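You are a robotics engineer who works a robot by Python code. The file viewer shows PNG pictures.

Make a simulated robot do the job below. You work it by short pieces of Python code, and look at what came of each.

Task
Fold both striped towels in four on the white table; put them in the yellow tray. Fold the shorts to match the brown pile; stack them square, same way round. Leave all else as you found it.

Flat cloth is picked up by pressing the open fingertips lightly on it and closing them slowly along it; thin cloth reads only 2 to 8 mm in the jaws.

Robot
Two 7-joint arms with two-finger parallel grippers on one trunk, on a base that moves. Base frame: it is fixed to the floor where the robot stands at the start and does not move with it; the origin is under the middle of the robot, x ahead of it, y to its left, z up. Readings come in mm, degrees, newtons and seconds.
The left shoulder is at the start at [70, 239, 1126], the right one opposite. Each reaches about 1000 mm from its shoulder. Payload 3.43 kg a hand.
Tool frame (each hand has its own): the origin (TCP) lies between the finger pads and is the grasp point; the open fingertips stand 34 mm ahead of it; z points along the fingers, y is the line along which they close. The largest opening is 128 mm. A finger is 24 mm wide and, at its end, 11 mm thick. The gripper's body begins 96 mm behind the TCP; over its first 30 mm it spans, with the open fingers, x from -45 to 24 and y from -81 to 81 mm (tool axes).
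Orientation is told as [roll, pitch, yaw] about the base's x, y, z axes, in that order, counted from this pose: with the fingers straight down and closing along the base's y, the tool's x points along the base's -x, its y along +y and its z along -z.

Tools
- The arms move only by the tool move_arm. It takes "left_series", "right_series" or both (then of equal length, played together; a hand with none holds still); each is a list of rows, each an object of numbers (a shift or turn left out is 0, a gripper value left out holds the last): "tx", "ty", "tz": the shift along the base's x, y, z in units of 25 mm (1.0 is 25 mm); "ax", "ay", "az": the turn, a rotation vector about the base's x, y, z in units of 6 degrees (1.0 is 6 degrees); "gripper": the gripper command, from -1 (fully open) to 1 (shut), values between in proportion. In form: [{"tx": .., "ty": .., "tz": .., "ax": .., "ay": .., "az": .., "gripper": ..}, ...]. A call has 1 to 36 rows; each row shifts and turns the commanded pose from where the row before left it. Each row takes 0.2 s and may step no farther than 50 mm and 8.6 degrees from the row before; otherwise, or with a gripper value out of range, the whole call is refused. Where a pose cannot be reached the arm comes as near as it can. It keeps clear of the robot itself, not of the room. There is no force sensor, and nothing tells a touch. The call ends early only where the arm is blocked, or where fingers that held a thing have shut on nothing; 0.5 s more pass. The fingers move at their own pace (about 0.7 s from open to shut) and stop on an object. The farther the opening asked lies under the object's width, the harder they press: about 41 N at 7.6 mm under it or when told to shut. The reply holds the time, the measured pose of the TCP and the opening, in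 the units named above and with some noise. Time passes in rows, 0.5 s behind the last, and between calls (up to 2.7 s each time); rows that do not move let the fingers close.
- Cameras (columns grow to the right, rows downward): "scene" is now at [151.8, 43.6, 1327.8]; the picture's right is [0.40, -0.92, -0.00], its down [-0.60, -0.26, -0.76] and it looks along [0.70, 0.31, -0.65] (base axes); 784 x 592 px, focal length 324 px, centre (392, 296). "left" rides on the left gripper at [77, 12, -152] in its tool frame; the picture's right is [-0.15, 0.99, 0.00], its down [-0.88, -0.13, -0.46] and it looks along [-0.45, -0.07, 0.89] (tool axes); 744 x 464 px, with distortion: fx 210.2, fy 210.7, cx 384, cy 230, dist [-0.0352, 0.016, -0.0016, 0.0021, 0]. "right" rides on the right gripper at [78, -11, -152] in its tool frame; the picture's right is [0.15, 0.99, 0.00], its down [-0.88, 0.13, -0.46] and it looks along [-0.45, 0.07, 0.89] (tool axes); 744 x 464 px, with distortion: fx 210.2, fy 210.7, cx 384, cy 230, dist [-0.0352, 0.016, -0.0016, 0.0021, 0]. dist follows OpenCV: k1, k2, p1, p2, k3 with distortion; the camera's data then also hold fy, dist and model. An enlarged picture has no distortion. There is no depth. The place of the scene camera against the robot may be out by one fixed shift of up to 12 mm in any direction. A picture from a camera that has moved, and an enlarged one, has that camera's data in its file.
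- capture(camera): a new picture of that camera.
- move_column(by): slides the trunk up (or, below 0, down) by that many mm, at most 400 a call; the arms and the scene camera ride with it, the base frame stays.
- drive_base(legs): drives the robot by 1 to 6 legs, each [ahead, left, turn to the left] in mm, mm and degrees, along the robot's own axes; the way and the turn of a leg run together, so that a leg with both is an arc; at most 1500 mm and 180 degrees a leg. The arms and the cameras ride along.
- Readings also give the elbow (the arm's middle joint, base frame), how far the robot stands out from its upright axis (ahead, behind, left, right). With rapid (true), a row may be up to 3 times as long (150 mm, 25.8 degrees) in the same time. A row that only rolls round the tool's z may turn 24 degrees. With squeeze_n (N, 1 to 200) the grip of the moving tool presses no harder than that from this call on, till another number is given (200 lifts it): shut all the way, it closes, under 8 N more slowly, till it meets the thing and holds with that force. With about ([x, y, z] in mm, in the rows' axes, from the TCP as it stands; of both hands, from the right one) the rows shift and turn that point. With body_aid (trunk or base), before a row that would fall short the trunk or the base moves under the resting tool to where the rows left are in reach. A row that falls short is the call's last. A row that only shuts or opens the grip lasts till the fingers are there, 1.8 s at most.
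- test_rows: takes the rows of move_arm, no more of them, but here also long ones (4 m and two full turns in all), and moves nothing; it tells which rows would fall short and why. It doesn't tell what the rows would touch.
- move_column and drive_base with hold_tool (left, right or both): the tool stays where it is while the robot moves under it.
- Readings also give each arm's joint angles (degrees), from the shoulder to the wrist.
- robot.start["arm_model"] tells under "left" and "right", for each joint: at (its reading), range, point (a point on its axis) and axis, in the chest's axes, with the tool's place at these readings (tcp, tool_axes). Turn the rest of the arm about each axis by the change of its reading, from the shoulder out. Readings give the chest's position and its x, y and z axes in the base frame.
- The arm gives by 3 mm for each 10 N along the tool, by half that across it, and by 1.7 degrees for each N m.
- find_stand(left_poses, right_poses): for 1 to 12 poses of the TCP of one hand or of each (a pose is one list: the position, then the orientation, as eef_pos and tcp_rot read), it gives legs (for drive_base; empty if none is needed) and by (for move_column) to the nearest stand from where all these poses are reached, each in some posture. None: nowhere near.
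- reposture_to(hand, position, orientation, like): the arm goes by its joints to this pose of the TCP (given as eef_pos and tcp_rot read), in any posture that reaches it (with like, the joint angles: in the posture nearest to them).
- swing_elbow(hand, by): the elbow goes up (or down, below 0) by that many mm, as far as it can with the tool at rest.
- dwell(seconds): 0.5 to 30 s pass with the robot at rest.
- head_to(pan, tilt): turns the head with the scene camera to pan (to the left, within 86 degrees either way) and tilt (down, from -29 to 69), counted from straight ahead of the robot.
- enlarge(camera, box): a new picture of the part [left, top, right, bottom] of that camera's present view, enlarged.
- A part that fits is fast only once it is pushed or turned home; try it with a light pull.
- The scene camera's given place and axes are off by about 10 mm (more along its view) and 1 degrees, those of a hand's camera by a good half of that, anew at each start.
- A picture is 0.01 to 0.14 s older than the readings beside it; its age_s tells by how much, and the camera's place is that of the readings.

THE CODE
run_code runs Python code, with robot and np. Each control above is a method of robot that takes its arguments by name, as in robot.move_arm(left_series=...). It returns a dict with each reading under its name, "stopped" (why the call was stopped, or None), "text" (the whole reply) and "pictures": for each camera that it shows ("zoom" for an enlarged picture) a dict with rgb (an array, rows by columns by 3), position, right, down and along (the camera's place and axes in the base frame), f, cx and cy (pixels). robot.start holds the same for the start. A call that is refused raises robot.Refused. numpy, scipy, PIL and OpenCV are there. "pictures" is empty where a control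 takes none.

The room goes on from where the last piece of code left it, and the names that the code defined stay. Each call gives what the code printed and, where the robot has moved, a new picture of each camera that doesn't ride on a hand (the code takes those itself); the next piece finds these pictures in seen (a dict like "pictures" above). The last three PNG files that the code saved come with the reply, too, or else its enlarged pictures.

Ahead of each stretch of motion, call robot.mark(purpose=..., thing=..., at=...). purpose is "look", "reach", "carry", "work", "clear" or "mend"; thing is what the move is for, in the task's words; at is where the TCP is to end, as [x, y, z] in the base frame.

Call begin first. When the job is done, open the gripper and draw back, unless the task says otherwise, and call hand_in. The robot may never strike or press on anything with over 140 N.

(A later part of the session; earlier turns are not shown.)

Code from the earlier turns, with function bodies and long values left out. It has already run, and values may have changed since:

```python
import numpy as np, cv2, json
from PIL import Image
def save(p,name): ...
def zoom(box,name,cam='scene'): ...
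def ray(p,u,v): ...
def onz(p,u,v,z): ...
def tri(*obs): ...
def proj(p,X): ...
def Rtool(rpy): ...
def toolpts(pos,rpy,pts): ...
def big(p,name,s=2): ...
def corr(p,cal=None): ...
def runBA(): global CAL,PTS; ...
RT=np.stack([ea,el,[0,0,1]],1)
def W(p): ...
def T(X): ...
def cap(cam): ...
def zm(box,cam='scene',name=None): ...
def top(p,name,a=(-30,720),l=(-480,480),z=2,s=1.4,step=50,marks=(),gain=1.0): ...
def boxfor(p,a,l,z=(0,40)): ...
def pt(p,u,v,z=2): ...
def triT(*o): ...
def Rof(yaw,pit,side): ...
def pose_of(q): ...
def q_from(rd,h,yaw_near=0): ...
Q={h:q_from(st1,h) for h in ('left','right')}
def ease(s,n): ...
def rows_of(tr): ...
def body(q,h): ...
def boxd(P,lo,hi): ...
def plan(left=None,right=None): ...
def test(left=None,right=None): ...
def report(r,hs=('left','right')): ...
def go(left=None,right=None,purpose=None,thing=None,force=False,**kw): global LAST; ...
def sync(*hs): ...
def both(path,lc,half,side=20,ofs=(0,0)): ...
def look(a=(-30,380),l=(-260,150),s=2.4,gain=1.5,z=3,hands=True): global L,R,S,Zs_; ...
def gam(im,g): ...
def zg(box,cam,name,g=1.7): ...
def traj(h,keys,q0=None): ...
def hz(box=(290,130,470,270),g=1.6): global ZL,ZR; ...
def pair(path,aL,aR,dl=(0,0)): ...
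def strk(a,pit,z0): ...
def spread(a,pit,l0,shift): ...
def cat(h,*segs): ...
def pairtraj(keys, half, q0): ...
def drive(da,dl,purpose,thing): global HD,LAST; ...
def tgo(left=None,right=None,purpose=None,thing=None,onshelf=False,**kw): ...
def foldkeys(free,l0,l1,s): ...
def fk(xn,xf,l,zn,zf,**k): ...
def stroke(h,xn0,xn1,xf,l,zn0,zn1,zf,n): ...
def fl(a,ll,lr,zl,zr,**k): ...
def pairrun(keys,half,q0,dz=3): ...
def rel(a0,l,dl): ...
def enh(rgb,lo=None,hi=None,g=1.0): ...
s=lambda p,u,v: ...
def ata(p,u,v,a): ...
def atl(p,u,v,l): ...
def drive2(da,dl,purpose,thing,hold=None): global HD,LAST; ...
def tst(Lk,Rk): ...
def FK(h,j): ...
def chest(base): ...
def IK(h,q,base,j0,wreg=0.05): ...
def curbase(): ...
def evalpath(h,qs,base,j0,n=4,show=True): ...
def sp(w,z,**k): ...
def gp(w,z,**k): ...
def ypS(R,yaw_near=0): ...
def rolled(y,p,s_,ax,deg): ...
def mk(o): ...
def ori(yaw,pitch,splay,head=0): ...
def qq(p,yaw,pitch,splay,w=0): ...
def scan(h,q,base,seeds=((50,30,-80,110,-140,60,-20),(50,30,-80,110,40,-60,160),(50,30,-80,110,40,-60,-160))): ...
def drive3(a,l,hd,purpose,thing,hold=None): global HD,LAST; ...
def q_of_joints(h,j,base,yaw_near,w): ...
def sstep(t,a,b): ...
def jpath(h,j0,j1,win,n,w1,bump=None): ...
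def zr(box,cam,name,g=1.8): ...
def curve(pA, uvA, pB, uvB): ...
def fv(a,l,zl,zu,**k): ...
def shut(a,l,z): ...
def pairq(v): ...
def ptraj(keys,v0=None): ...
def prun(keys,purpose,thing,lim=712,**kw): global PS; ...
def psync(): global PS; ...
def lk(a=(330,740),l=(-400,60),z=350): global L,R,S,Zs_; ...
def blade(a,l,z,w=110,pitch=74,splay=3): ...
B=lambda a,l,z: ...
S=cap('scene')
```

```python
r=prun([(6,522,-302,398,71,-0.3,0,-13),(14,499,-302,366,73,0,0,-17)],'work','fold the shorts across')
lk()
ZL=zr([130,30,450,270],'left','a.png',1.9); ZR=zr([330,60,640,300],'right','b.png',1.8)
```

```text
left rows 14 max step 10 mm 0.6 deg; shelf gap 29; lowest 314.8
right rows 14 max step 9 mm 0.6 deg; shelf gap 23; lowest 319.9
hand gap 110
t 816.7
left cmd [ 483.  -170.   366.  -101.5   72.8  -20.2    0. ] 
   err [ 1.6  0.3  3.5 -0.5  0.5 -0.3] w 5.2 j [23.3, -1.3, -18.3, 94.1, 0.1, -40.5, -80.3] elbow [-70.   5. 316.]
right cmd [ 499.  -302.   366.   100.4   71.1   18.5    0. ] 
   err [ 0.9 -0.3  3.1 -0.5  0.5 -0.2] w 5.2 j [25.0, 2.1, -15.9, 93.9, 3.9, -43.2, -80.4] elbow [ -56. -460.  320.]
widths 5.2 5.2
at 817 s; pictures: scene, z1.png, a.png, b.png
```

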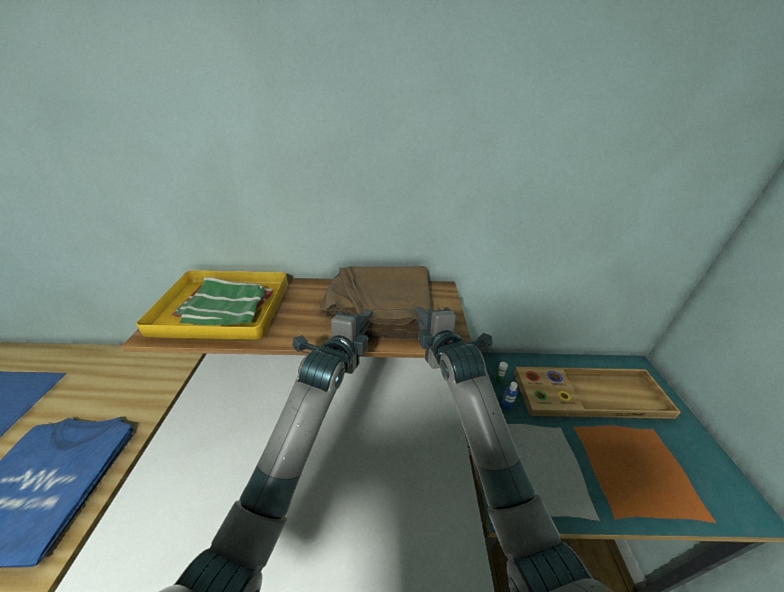

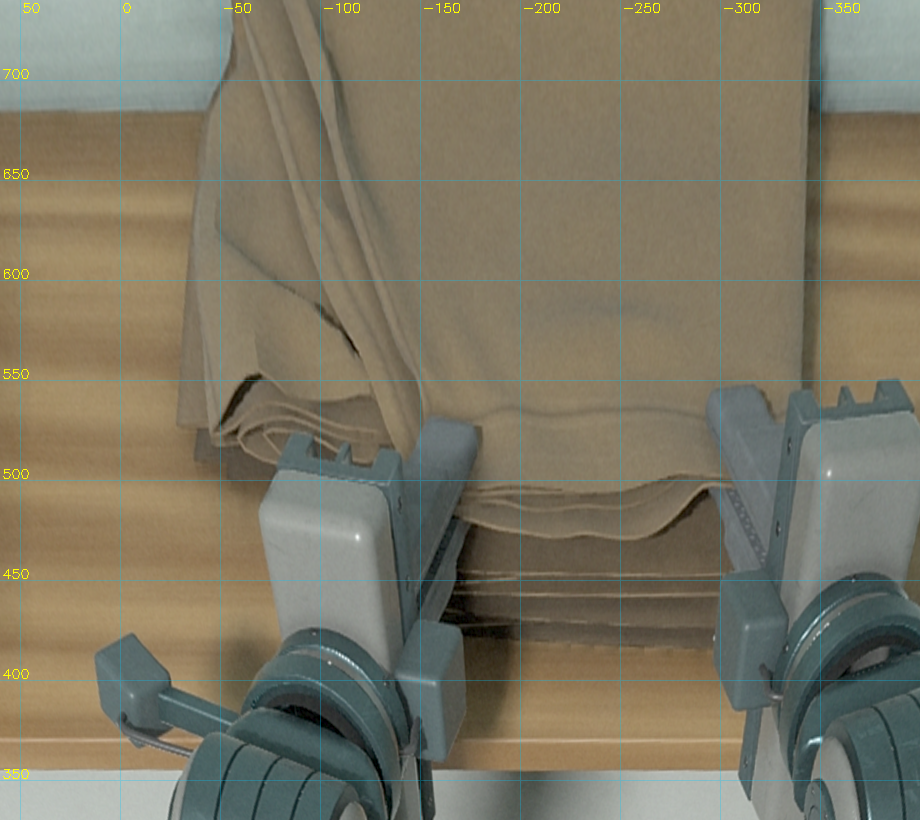

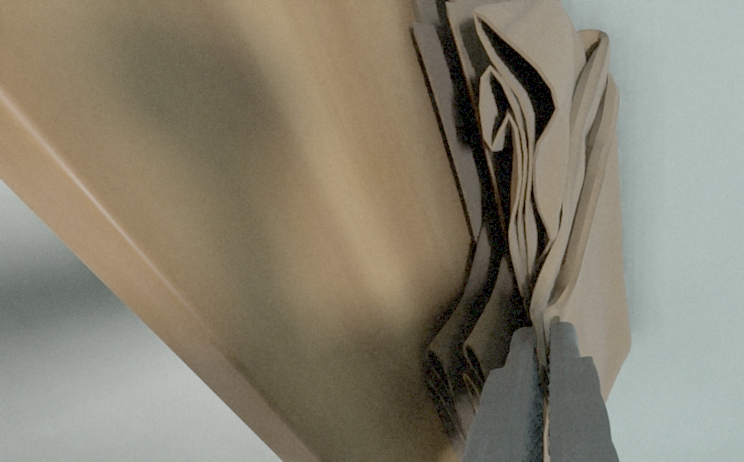

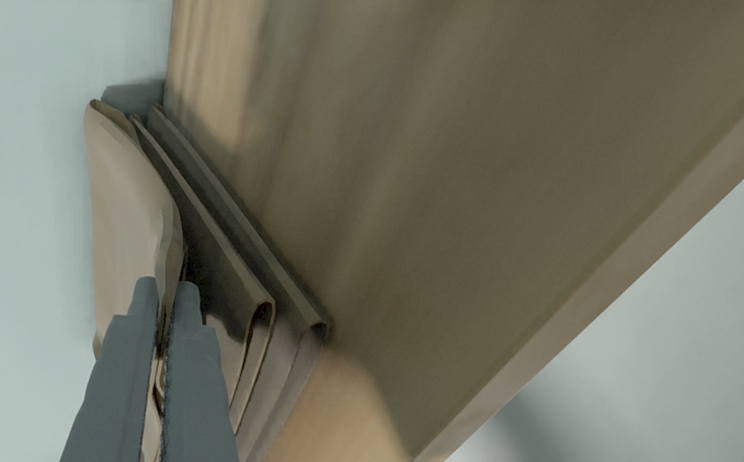

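```python
def rel(h,back,side,t0=0):
    q=Q[h]; Rt=RT.T@Rof(*q[3:6]); up=Rt[:,1]*np.sign(Rt[2,1]); p1=q[:3]+[0,0,3]+up*11
    segs=([[(t0,{})]] if t0 else [])+[[(3,dict(p=p1,w=27))],[(7,dict(p=p1+[-52,side*.25,1])),(12,dict(p=p1+[-back,side,14],w=40))]]
    return cat(h,*segs)
Lk=rel('left',115,40); Rk=rel('right',130,-45,t0=9)
r=tgo(Lk,Rk,'clear','shorts',onshelf=712,main='right')
S=cap('scene'); L=cap('left'); R=cap('right'); Image.fromarray(gam(np.vstack([L['rgb'],R['rgb']]),1.4)).save('h.png')
Zs_=zr(boxfor(S,(420,740),(-370,0),z=(320,390)),'scene','z0.png',1.5); top(Zs_,'z1.png',a=(400,780),l=(-380,10),z=362,s=2.4,gain=1.5,step=25);
```

```text
left rows 24 max step 17 mm 0.0 deg; shelf gap 29; lowest 314.8
right rows 24 max step 21 mm 0.0 deg; shelf gap 27; lowest 319.9
hand gap 110
t 822.9
left cmd [ 370.8 -130.   393.6 -101.5   72.8  -20.2   40. ] 
   err [ 0.5 -0.3 -0.7 -0.2 -0.3 -0.1] w 40.2 j [11.6, 3.0, -17.2, 117.9, 1.6, -52.8, -81.0] elbow [-152.   38.  282.]
right cmd [ 372.2 -347.   393.5  100.4   71.1   18.5   40. ] 
   err [-0.1 -0.1 -0.3  0.3 -0.1  0.1] w 40.6 j [11.7, 8.0, -13.7, 120.0, 6.3, -55.6, -80.2] elbow [-148. -506.  286.]
at 823 s; pictures: scene, h.png, z0.png, z1.png
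```

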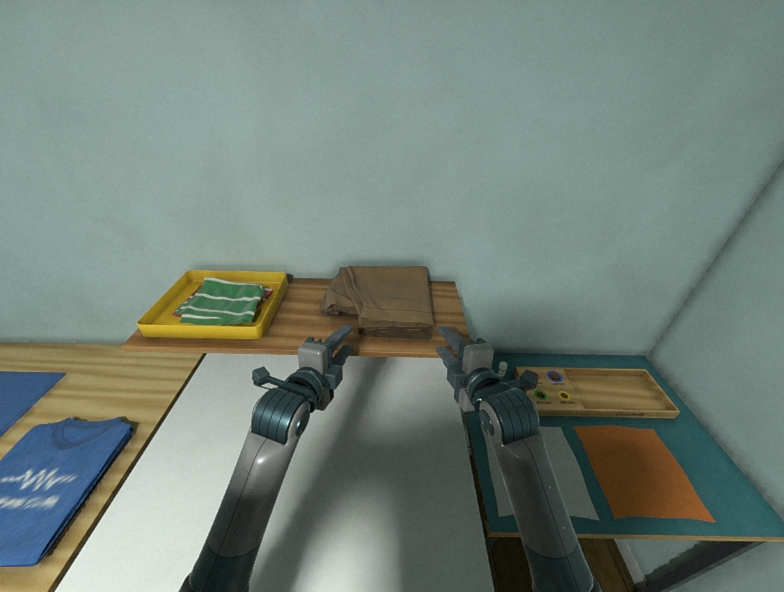

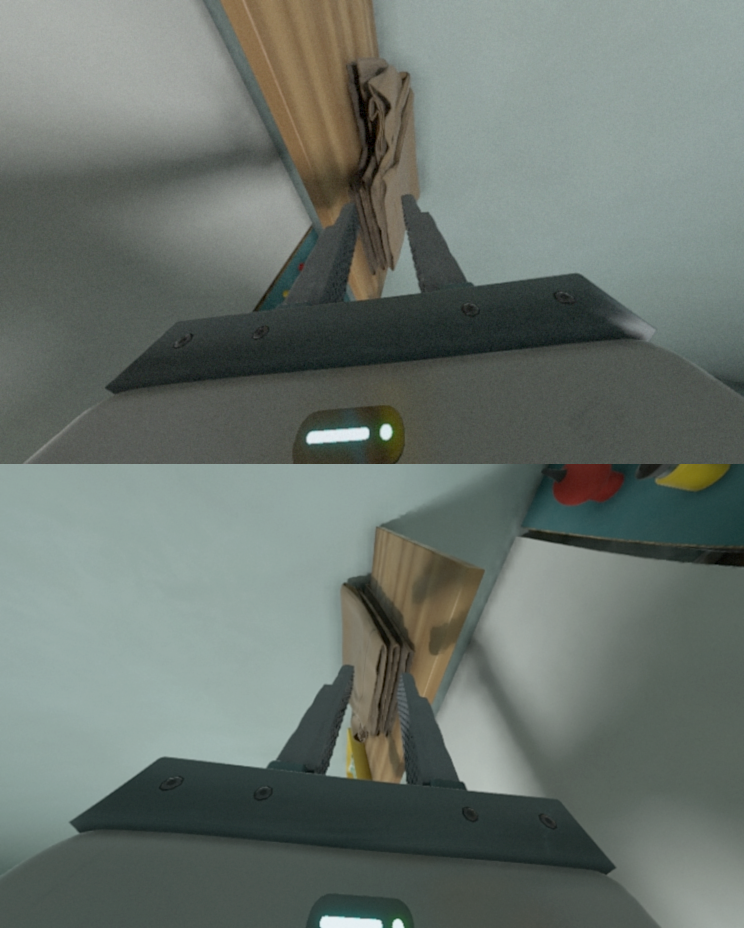

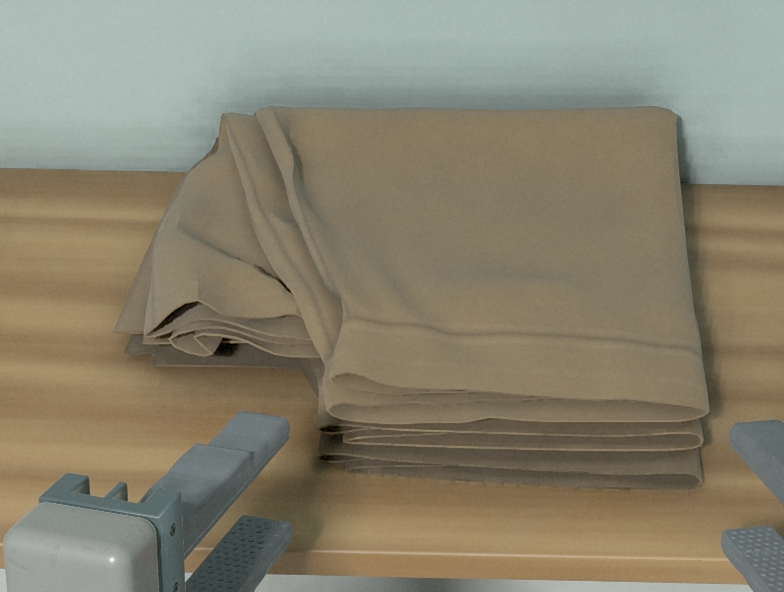

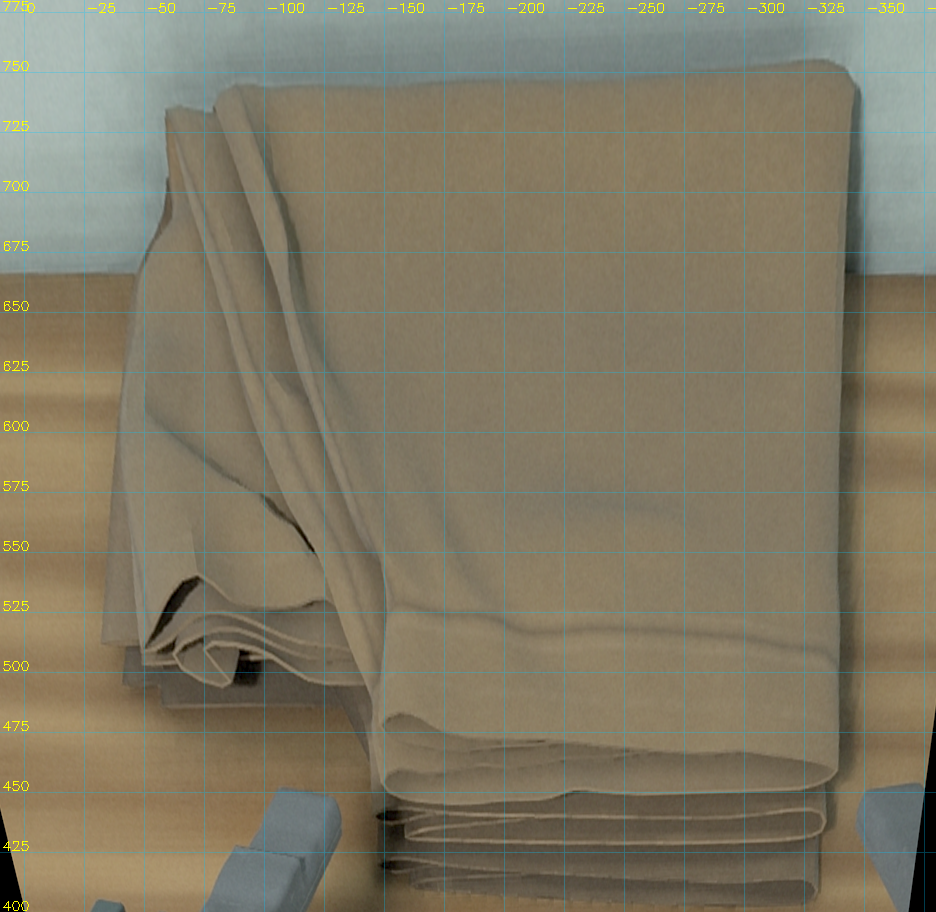

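```python
import inspect
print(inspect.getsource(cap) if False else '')
r=robot.capture(camera='scene')
from PIL import Image
p=r['pictures']['scene']
Image.fromarray(p['rgb']).resize((1568,1184),Image.LANCZOS).save('s0.png')
print(r['text'][:1500])
print(Q)
```

```text
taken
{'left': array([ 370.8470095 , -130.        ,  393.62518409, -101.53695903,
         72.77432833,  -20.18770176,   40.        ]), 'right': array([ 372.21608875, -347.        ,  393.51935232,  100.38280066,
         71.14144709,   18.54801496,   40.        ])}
at 823 s; pictures: s0.png
```

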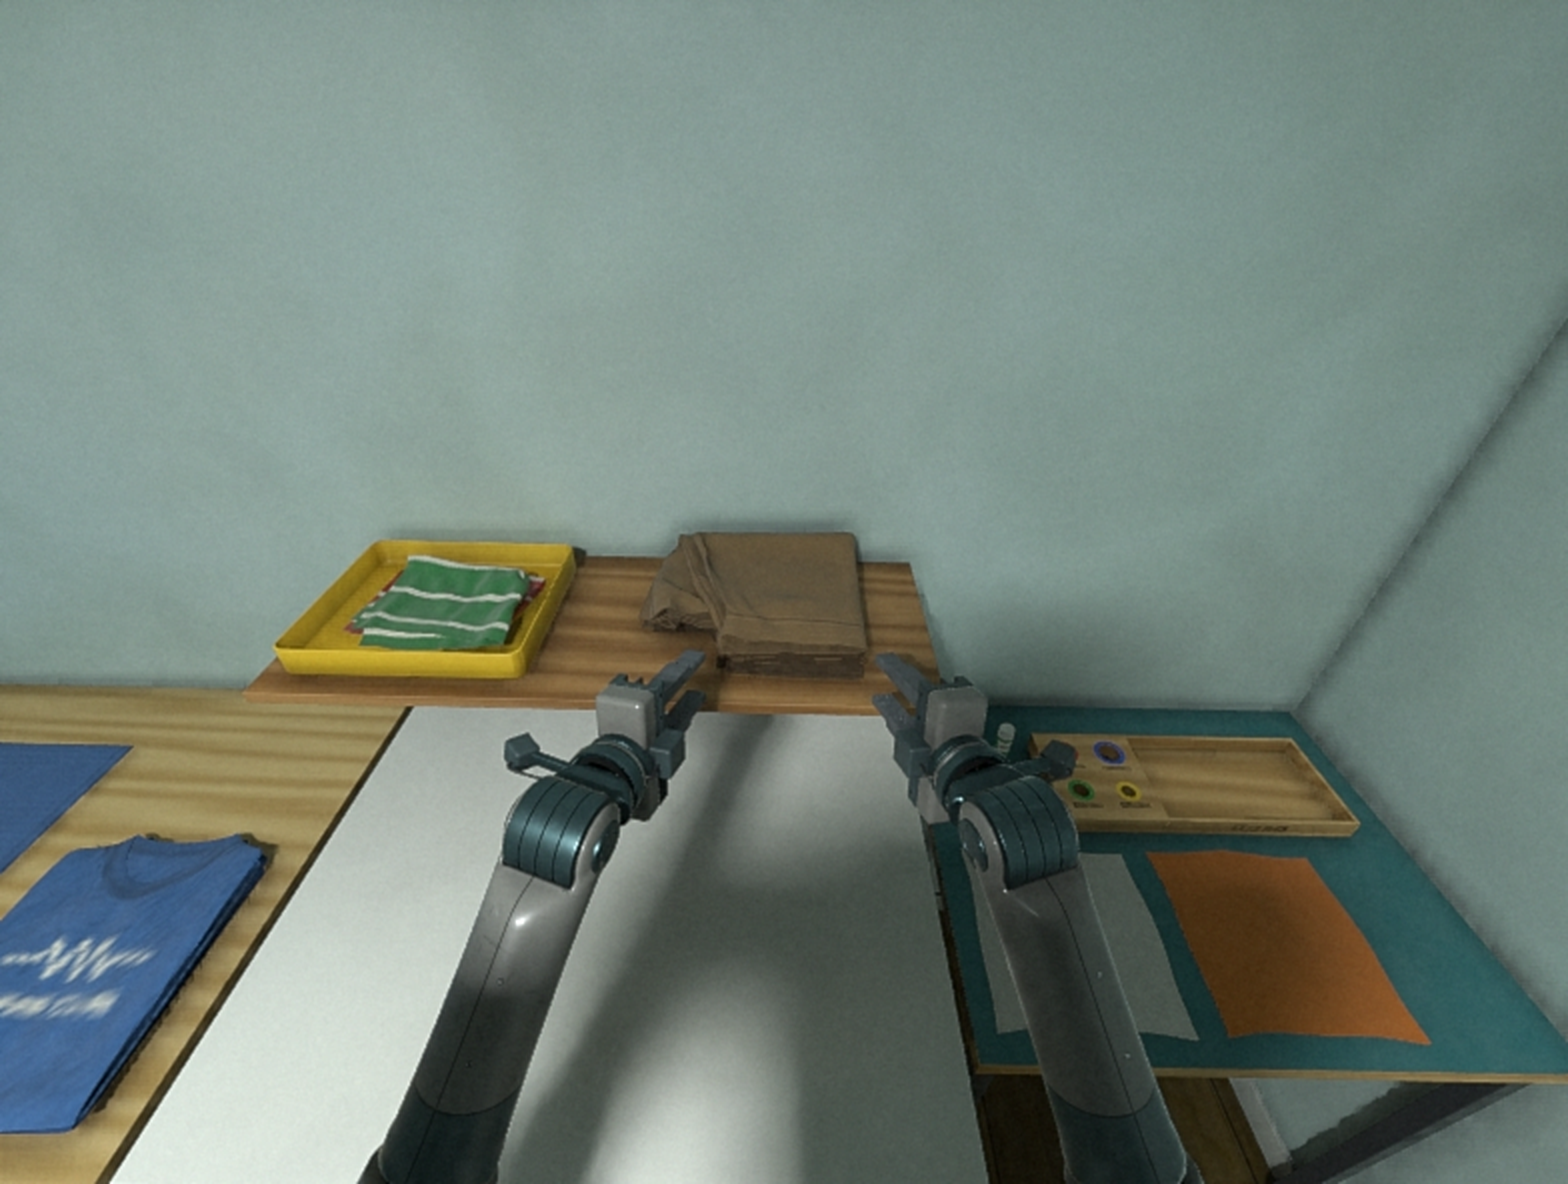

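```python
def ez(cam,box,name,g=0.7):
    r=robot.enlarge(camera=cam,box=box)
    im=r['pictures']['zoom']['rgb']
    im=(255*(im/255.)**g).astype(np.uint8)
    Image.fromarray(im).resize((im.shape[1]*3//2,im.shape[0]*3//2),Image.LANCZOS).save(name)
ez('scene',[310,250,450,355],'z1.png',0.6)
ez('scene',[150,255,295,355],'z2.png',0.8)
r=robot.capture(camera='left')
im=r['pictures']['left']['rgb']
Image.fromarray((255*(im/255.)**0.7).astype(np.uint8)).resize((1488,928),Image.LANCZOS).save('z3.png')
```

```text
at 823 s; pictures: z1.png, z2.png, z3.png
```

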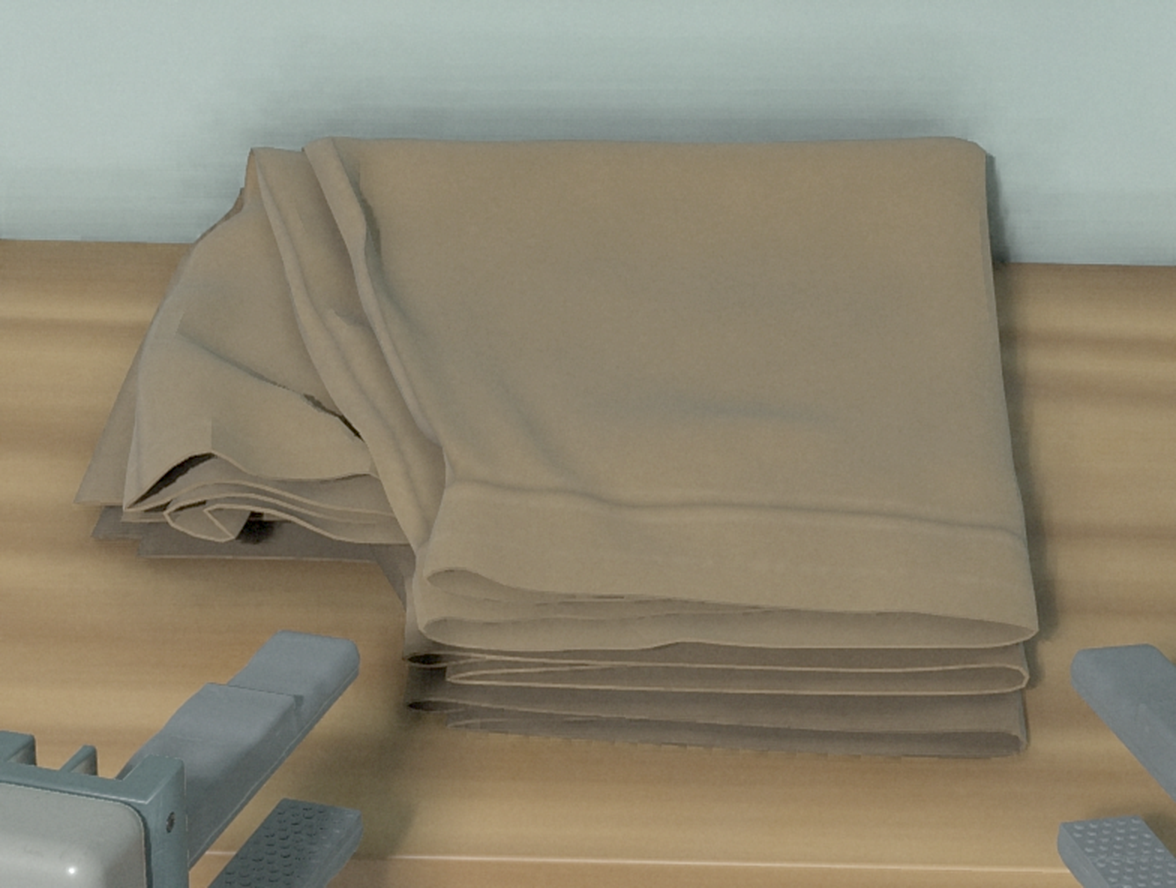

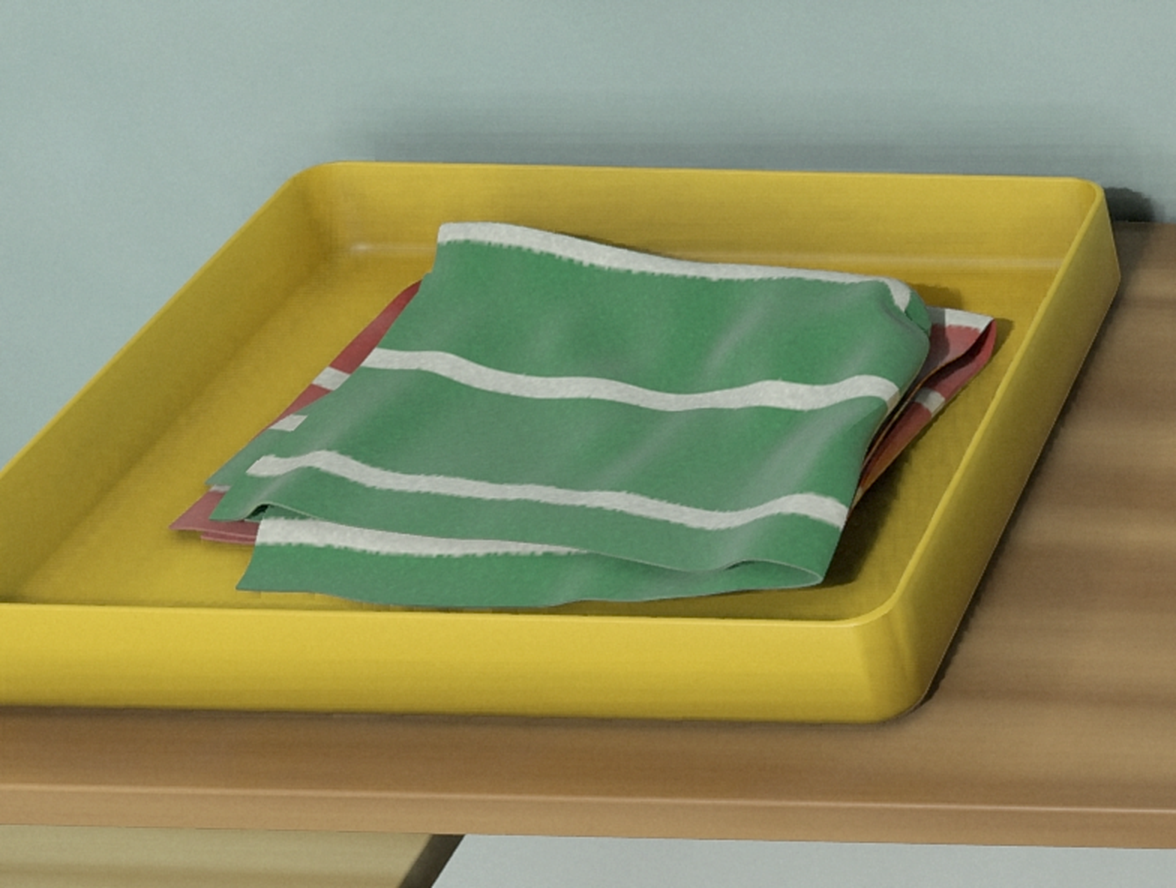

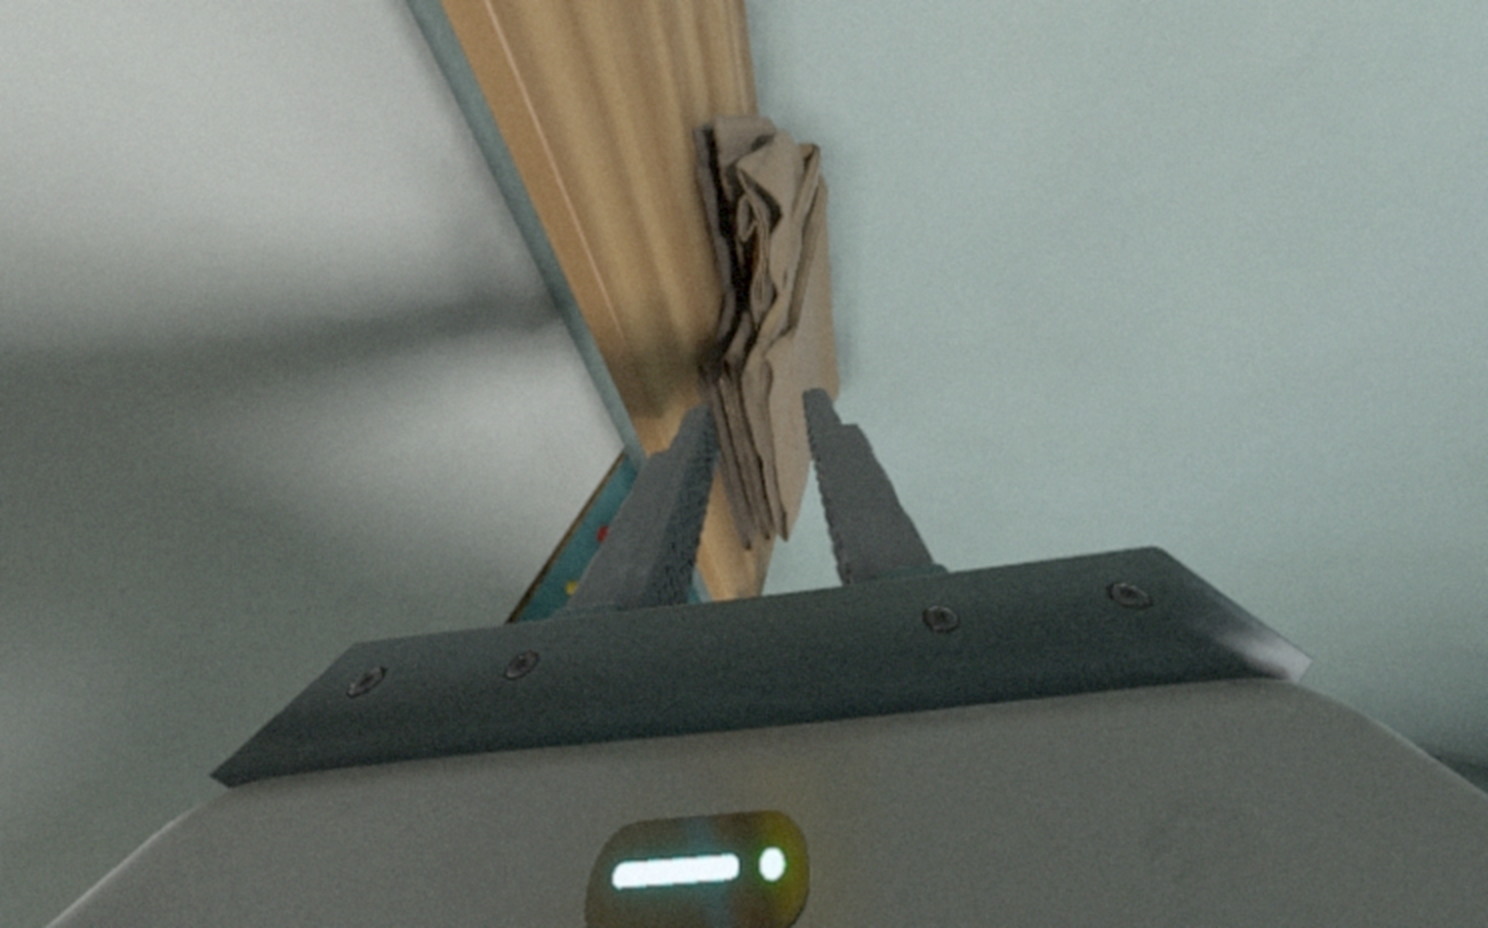

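```python
L=[(8,dict(d=[-80,25,10],w=126))]
R=[(8,dict(d=[-80,-25,10],w=126))]
print(tst(L,R))
```

```text
left rows 8 max step 13 mm 0.0 deg; shelf gap 43; lowest 331.3
right rows 8 max step 13 mm 0.0 deg; shelf gap 43; lowest 331.9
hand gap 194
True every row is in reach
None
at 823 s; pictures: scene
```

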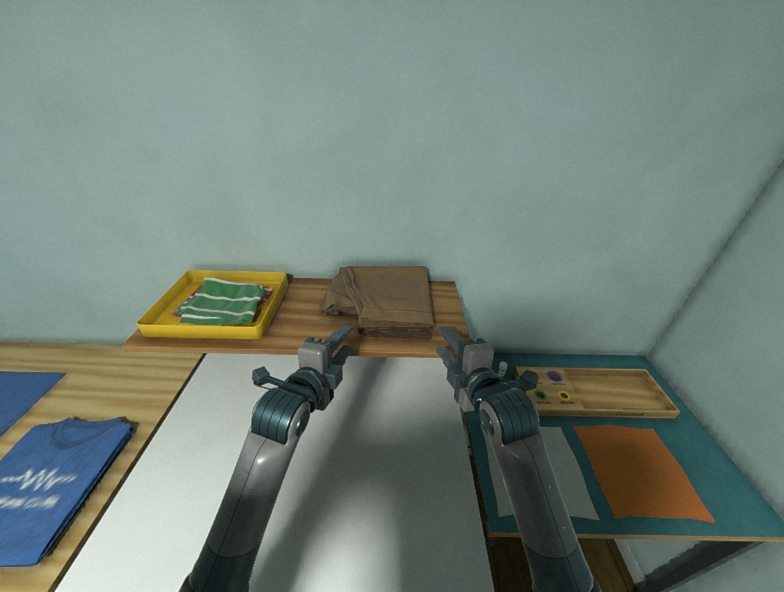

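```python
tgo(L,R,'clear','shorts',onshelf=712)
ez('scene',[310,250,450,355],'z1.png',0.6)
ez('scene',[130,245,300,365],'z2.png',0.8)
```

```text
left rows 8 max step 13 mm 0.0 deg; shelf gap 43; lowest 331.3
right rows 8 max step 13 mm 0.0 deg; shelf gap 43; lowest 331.9
hand gap 194
t 825.0
left cmd [ 290.8 -105.   403.6 -101.5   72.8  -20.2  126. ] 
   err [ 0.3 -0.1 -0.9 -0.3 -0.2 -0.1] w 126.3 j [2.7, 6.1, -16.2, 131.5, 1.9, -56.9, -80.8] elbow [-217.   61.  270.]
right cmd [ 292.2 -372.   403.5  100.4   71.1   18.5  126. ] 
   err [ 0.   0.5 -0.6  0.3 -0.   0.1] w 125.6 j [2.9, 11.9, -12.1, 133.2, 6.7, -59.2, -78.4] elbow [-212. -536.  278.]
at 825 s; pictures: scene, z1.png, z2.png
```

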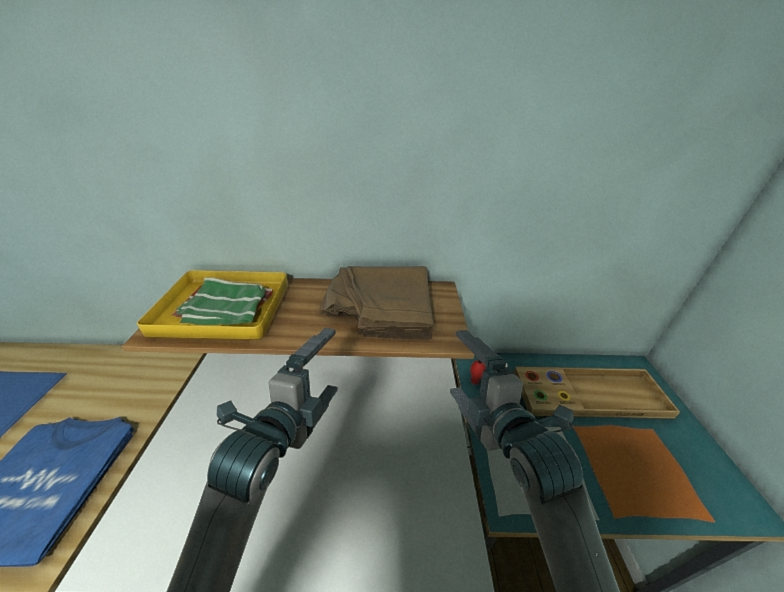

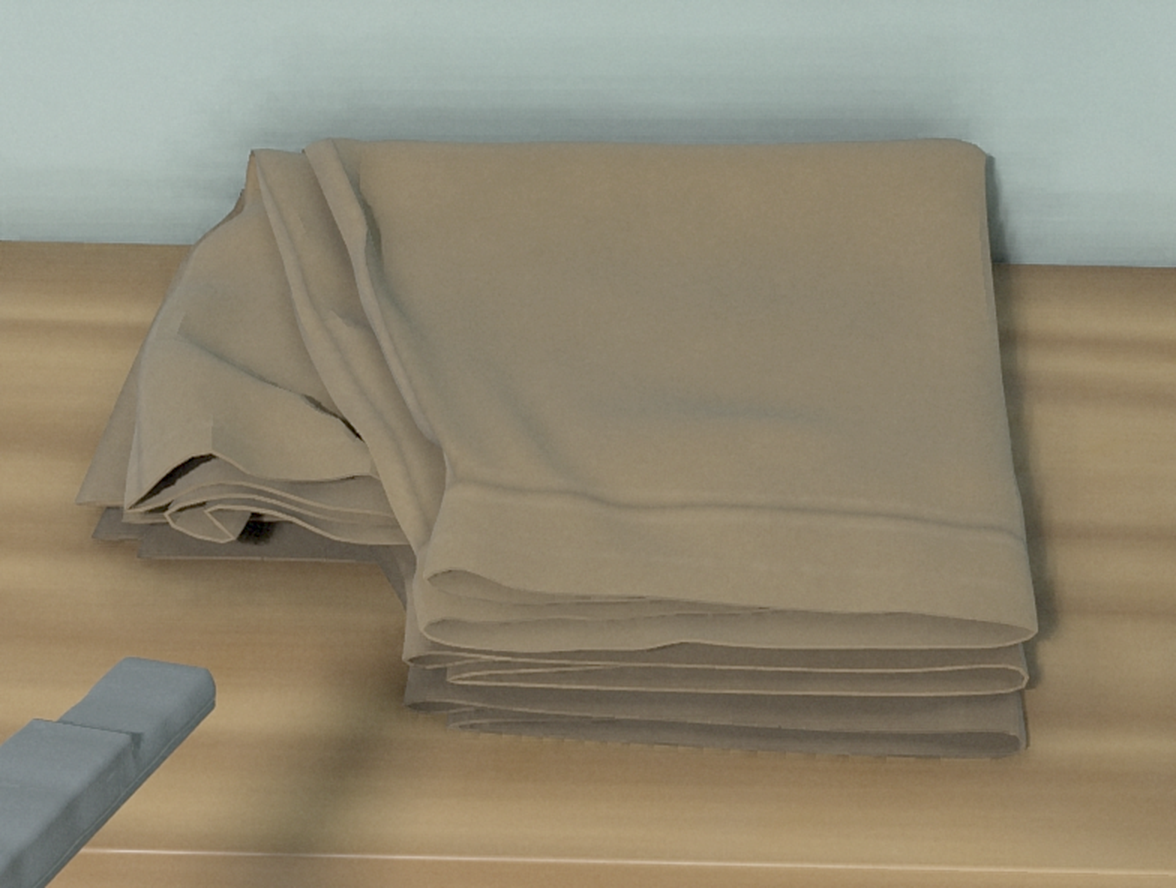

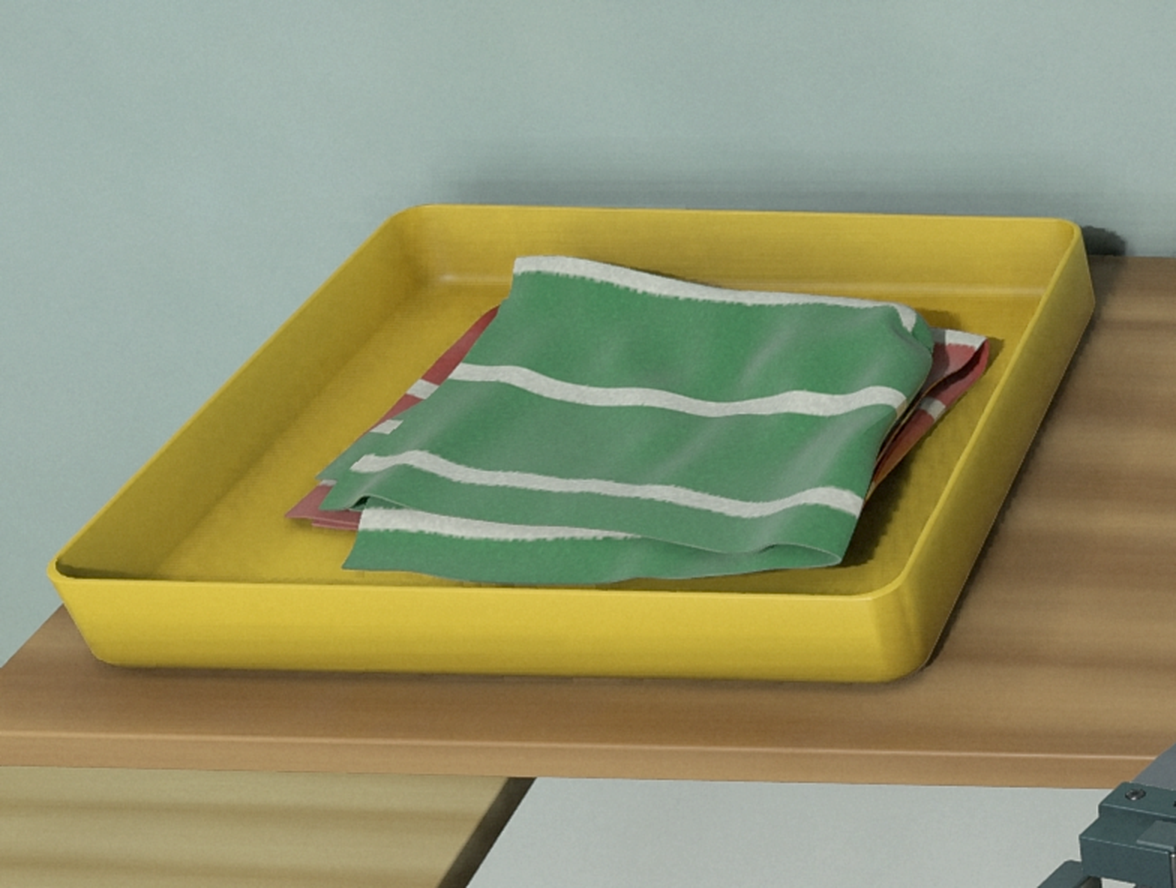

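Request:
hand_in()

```text
Handed in.
```

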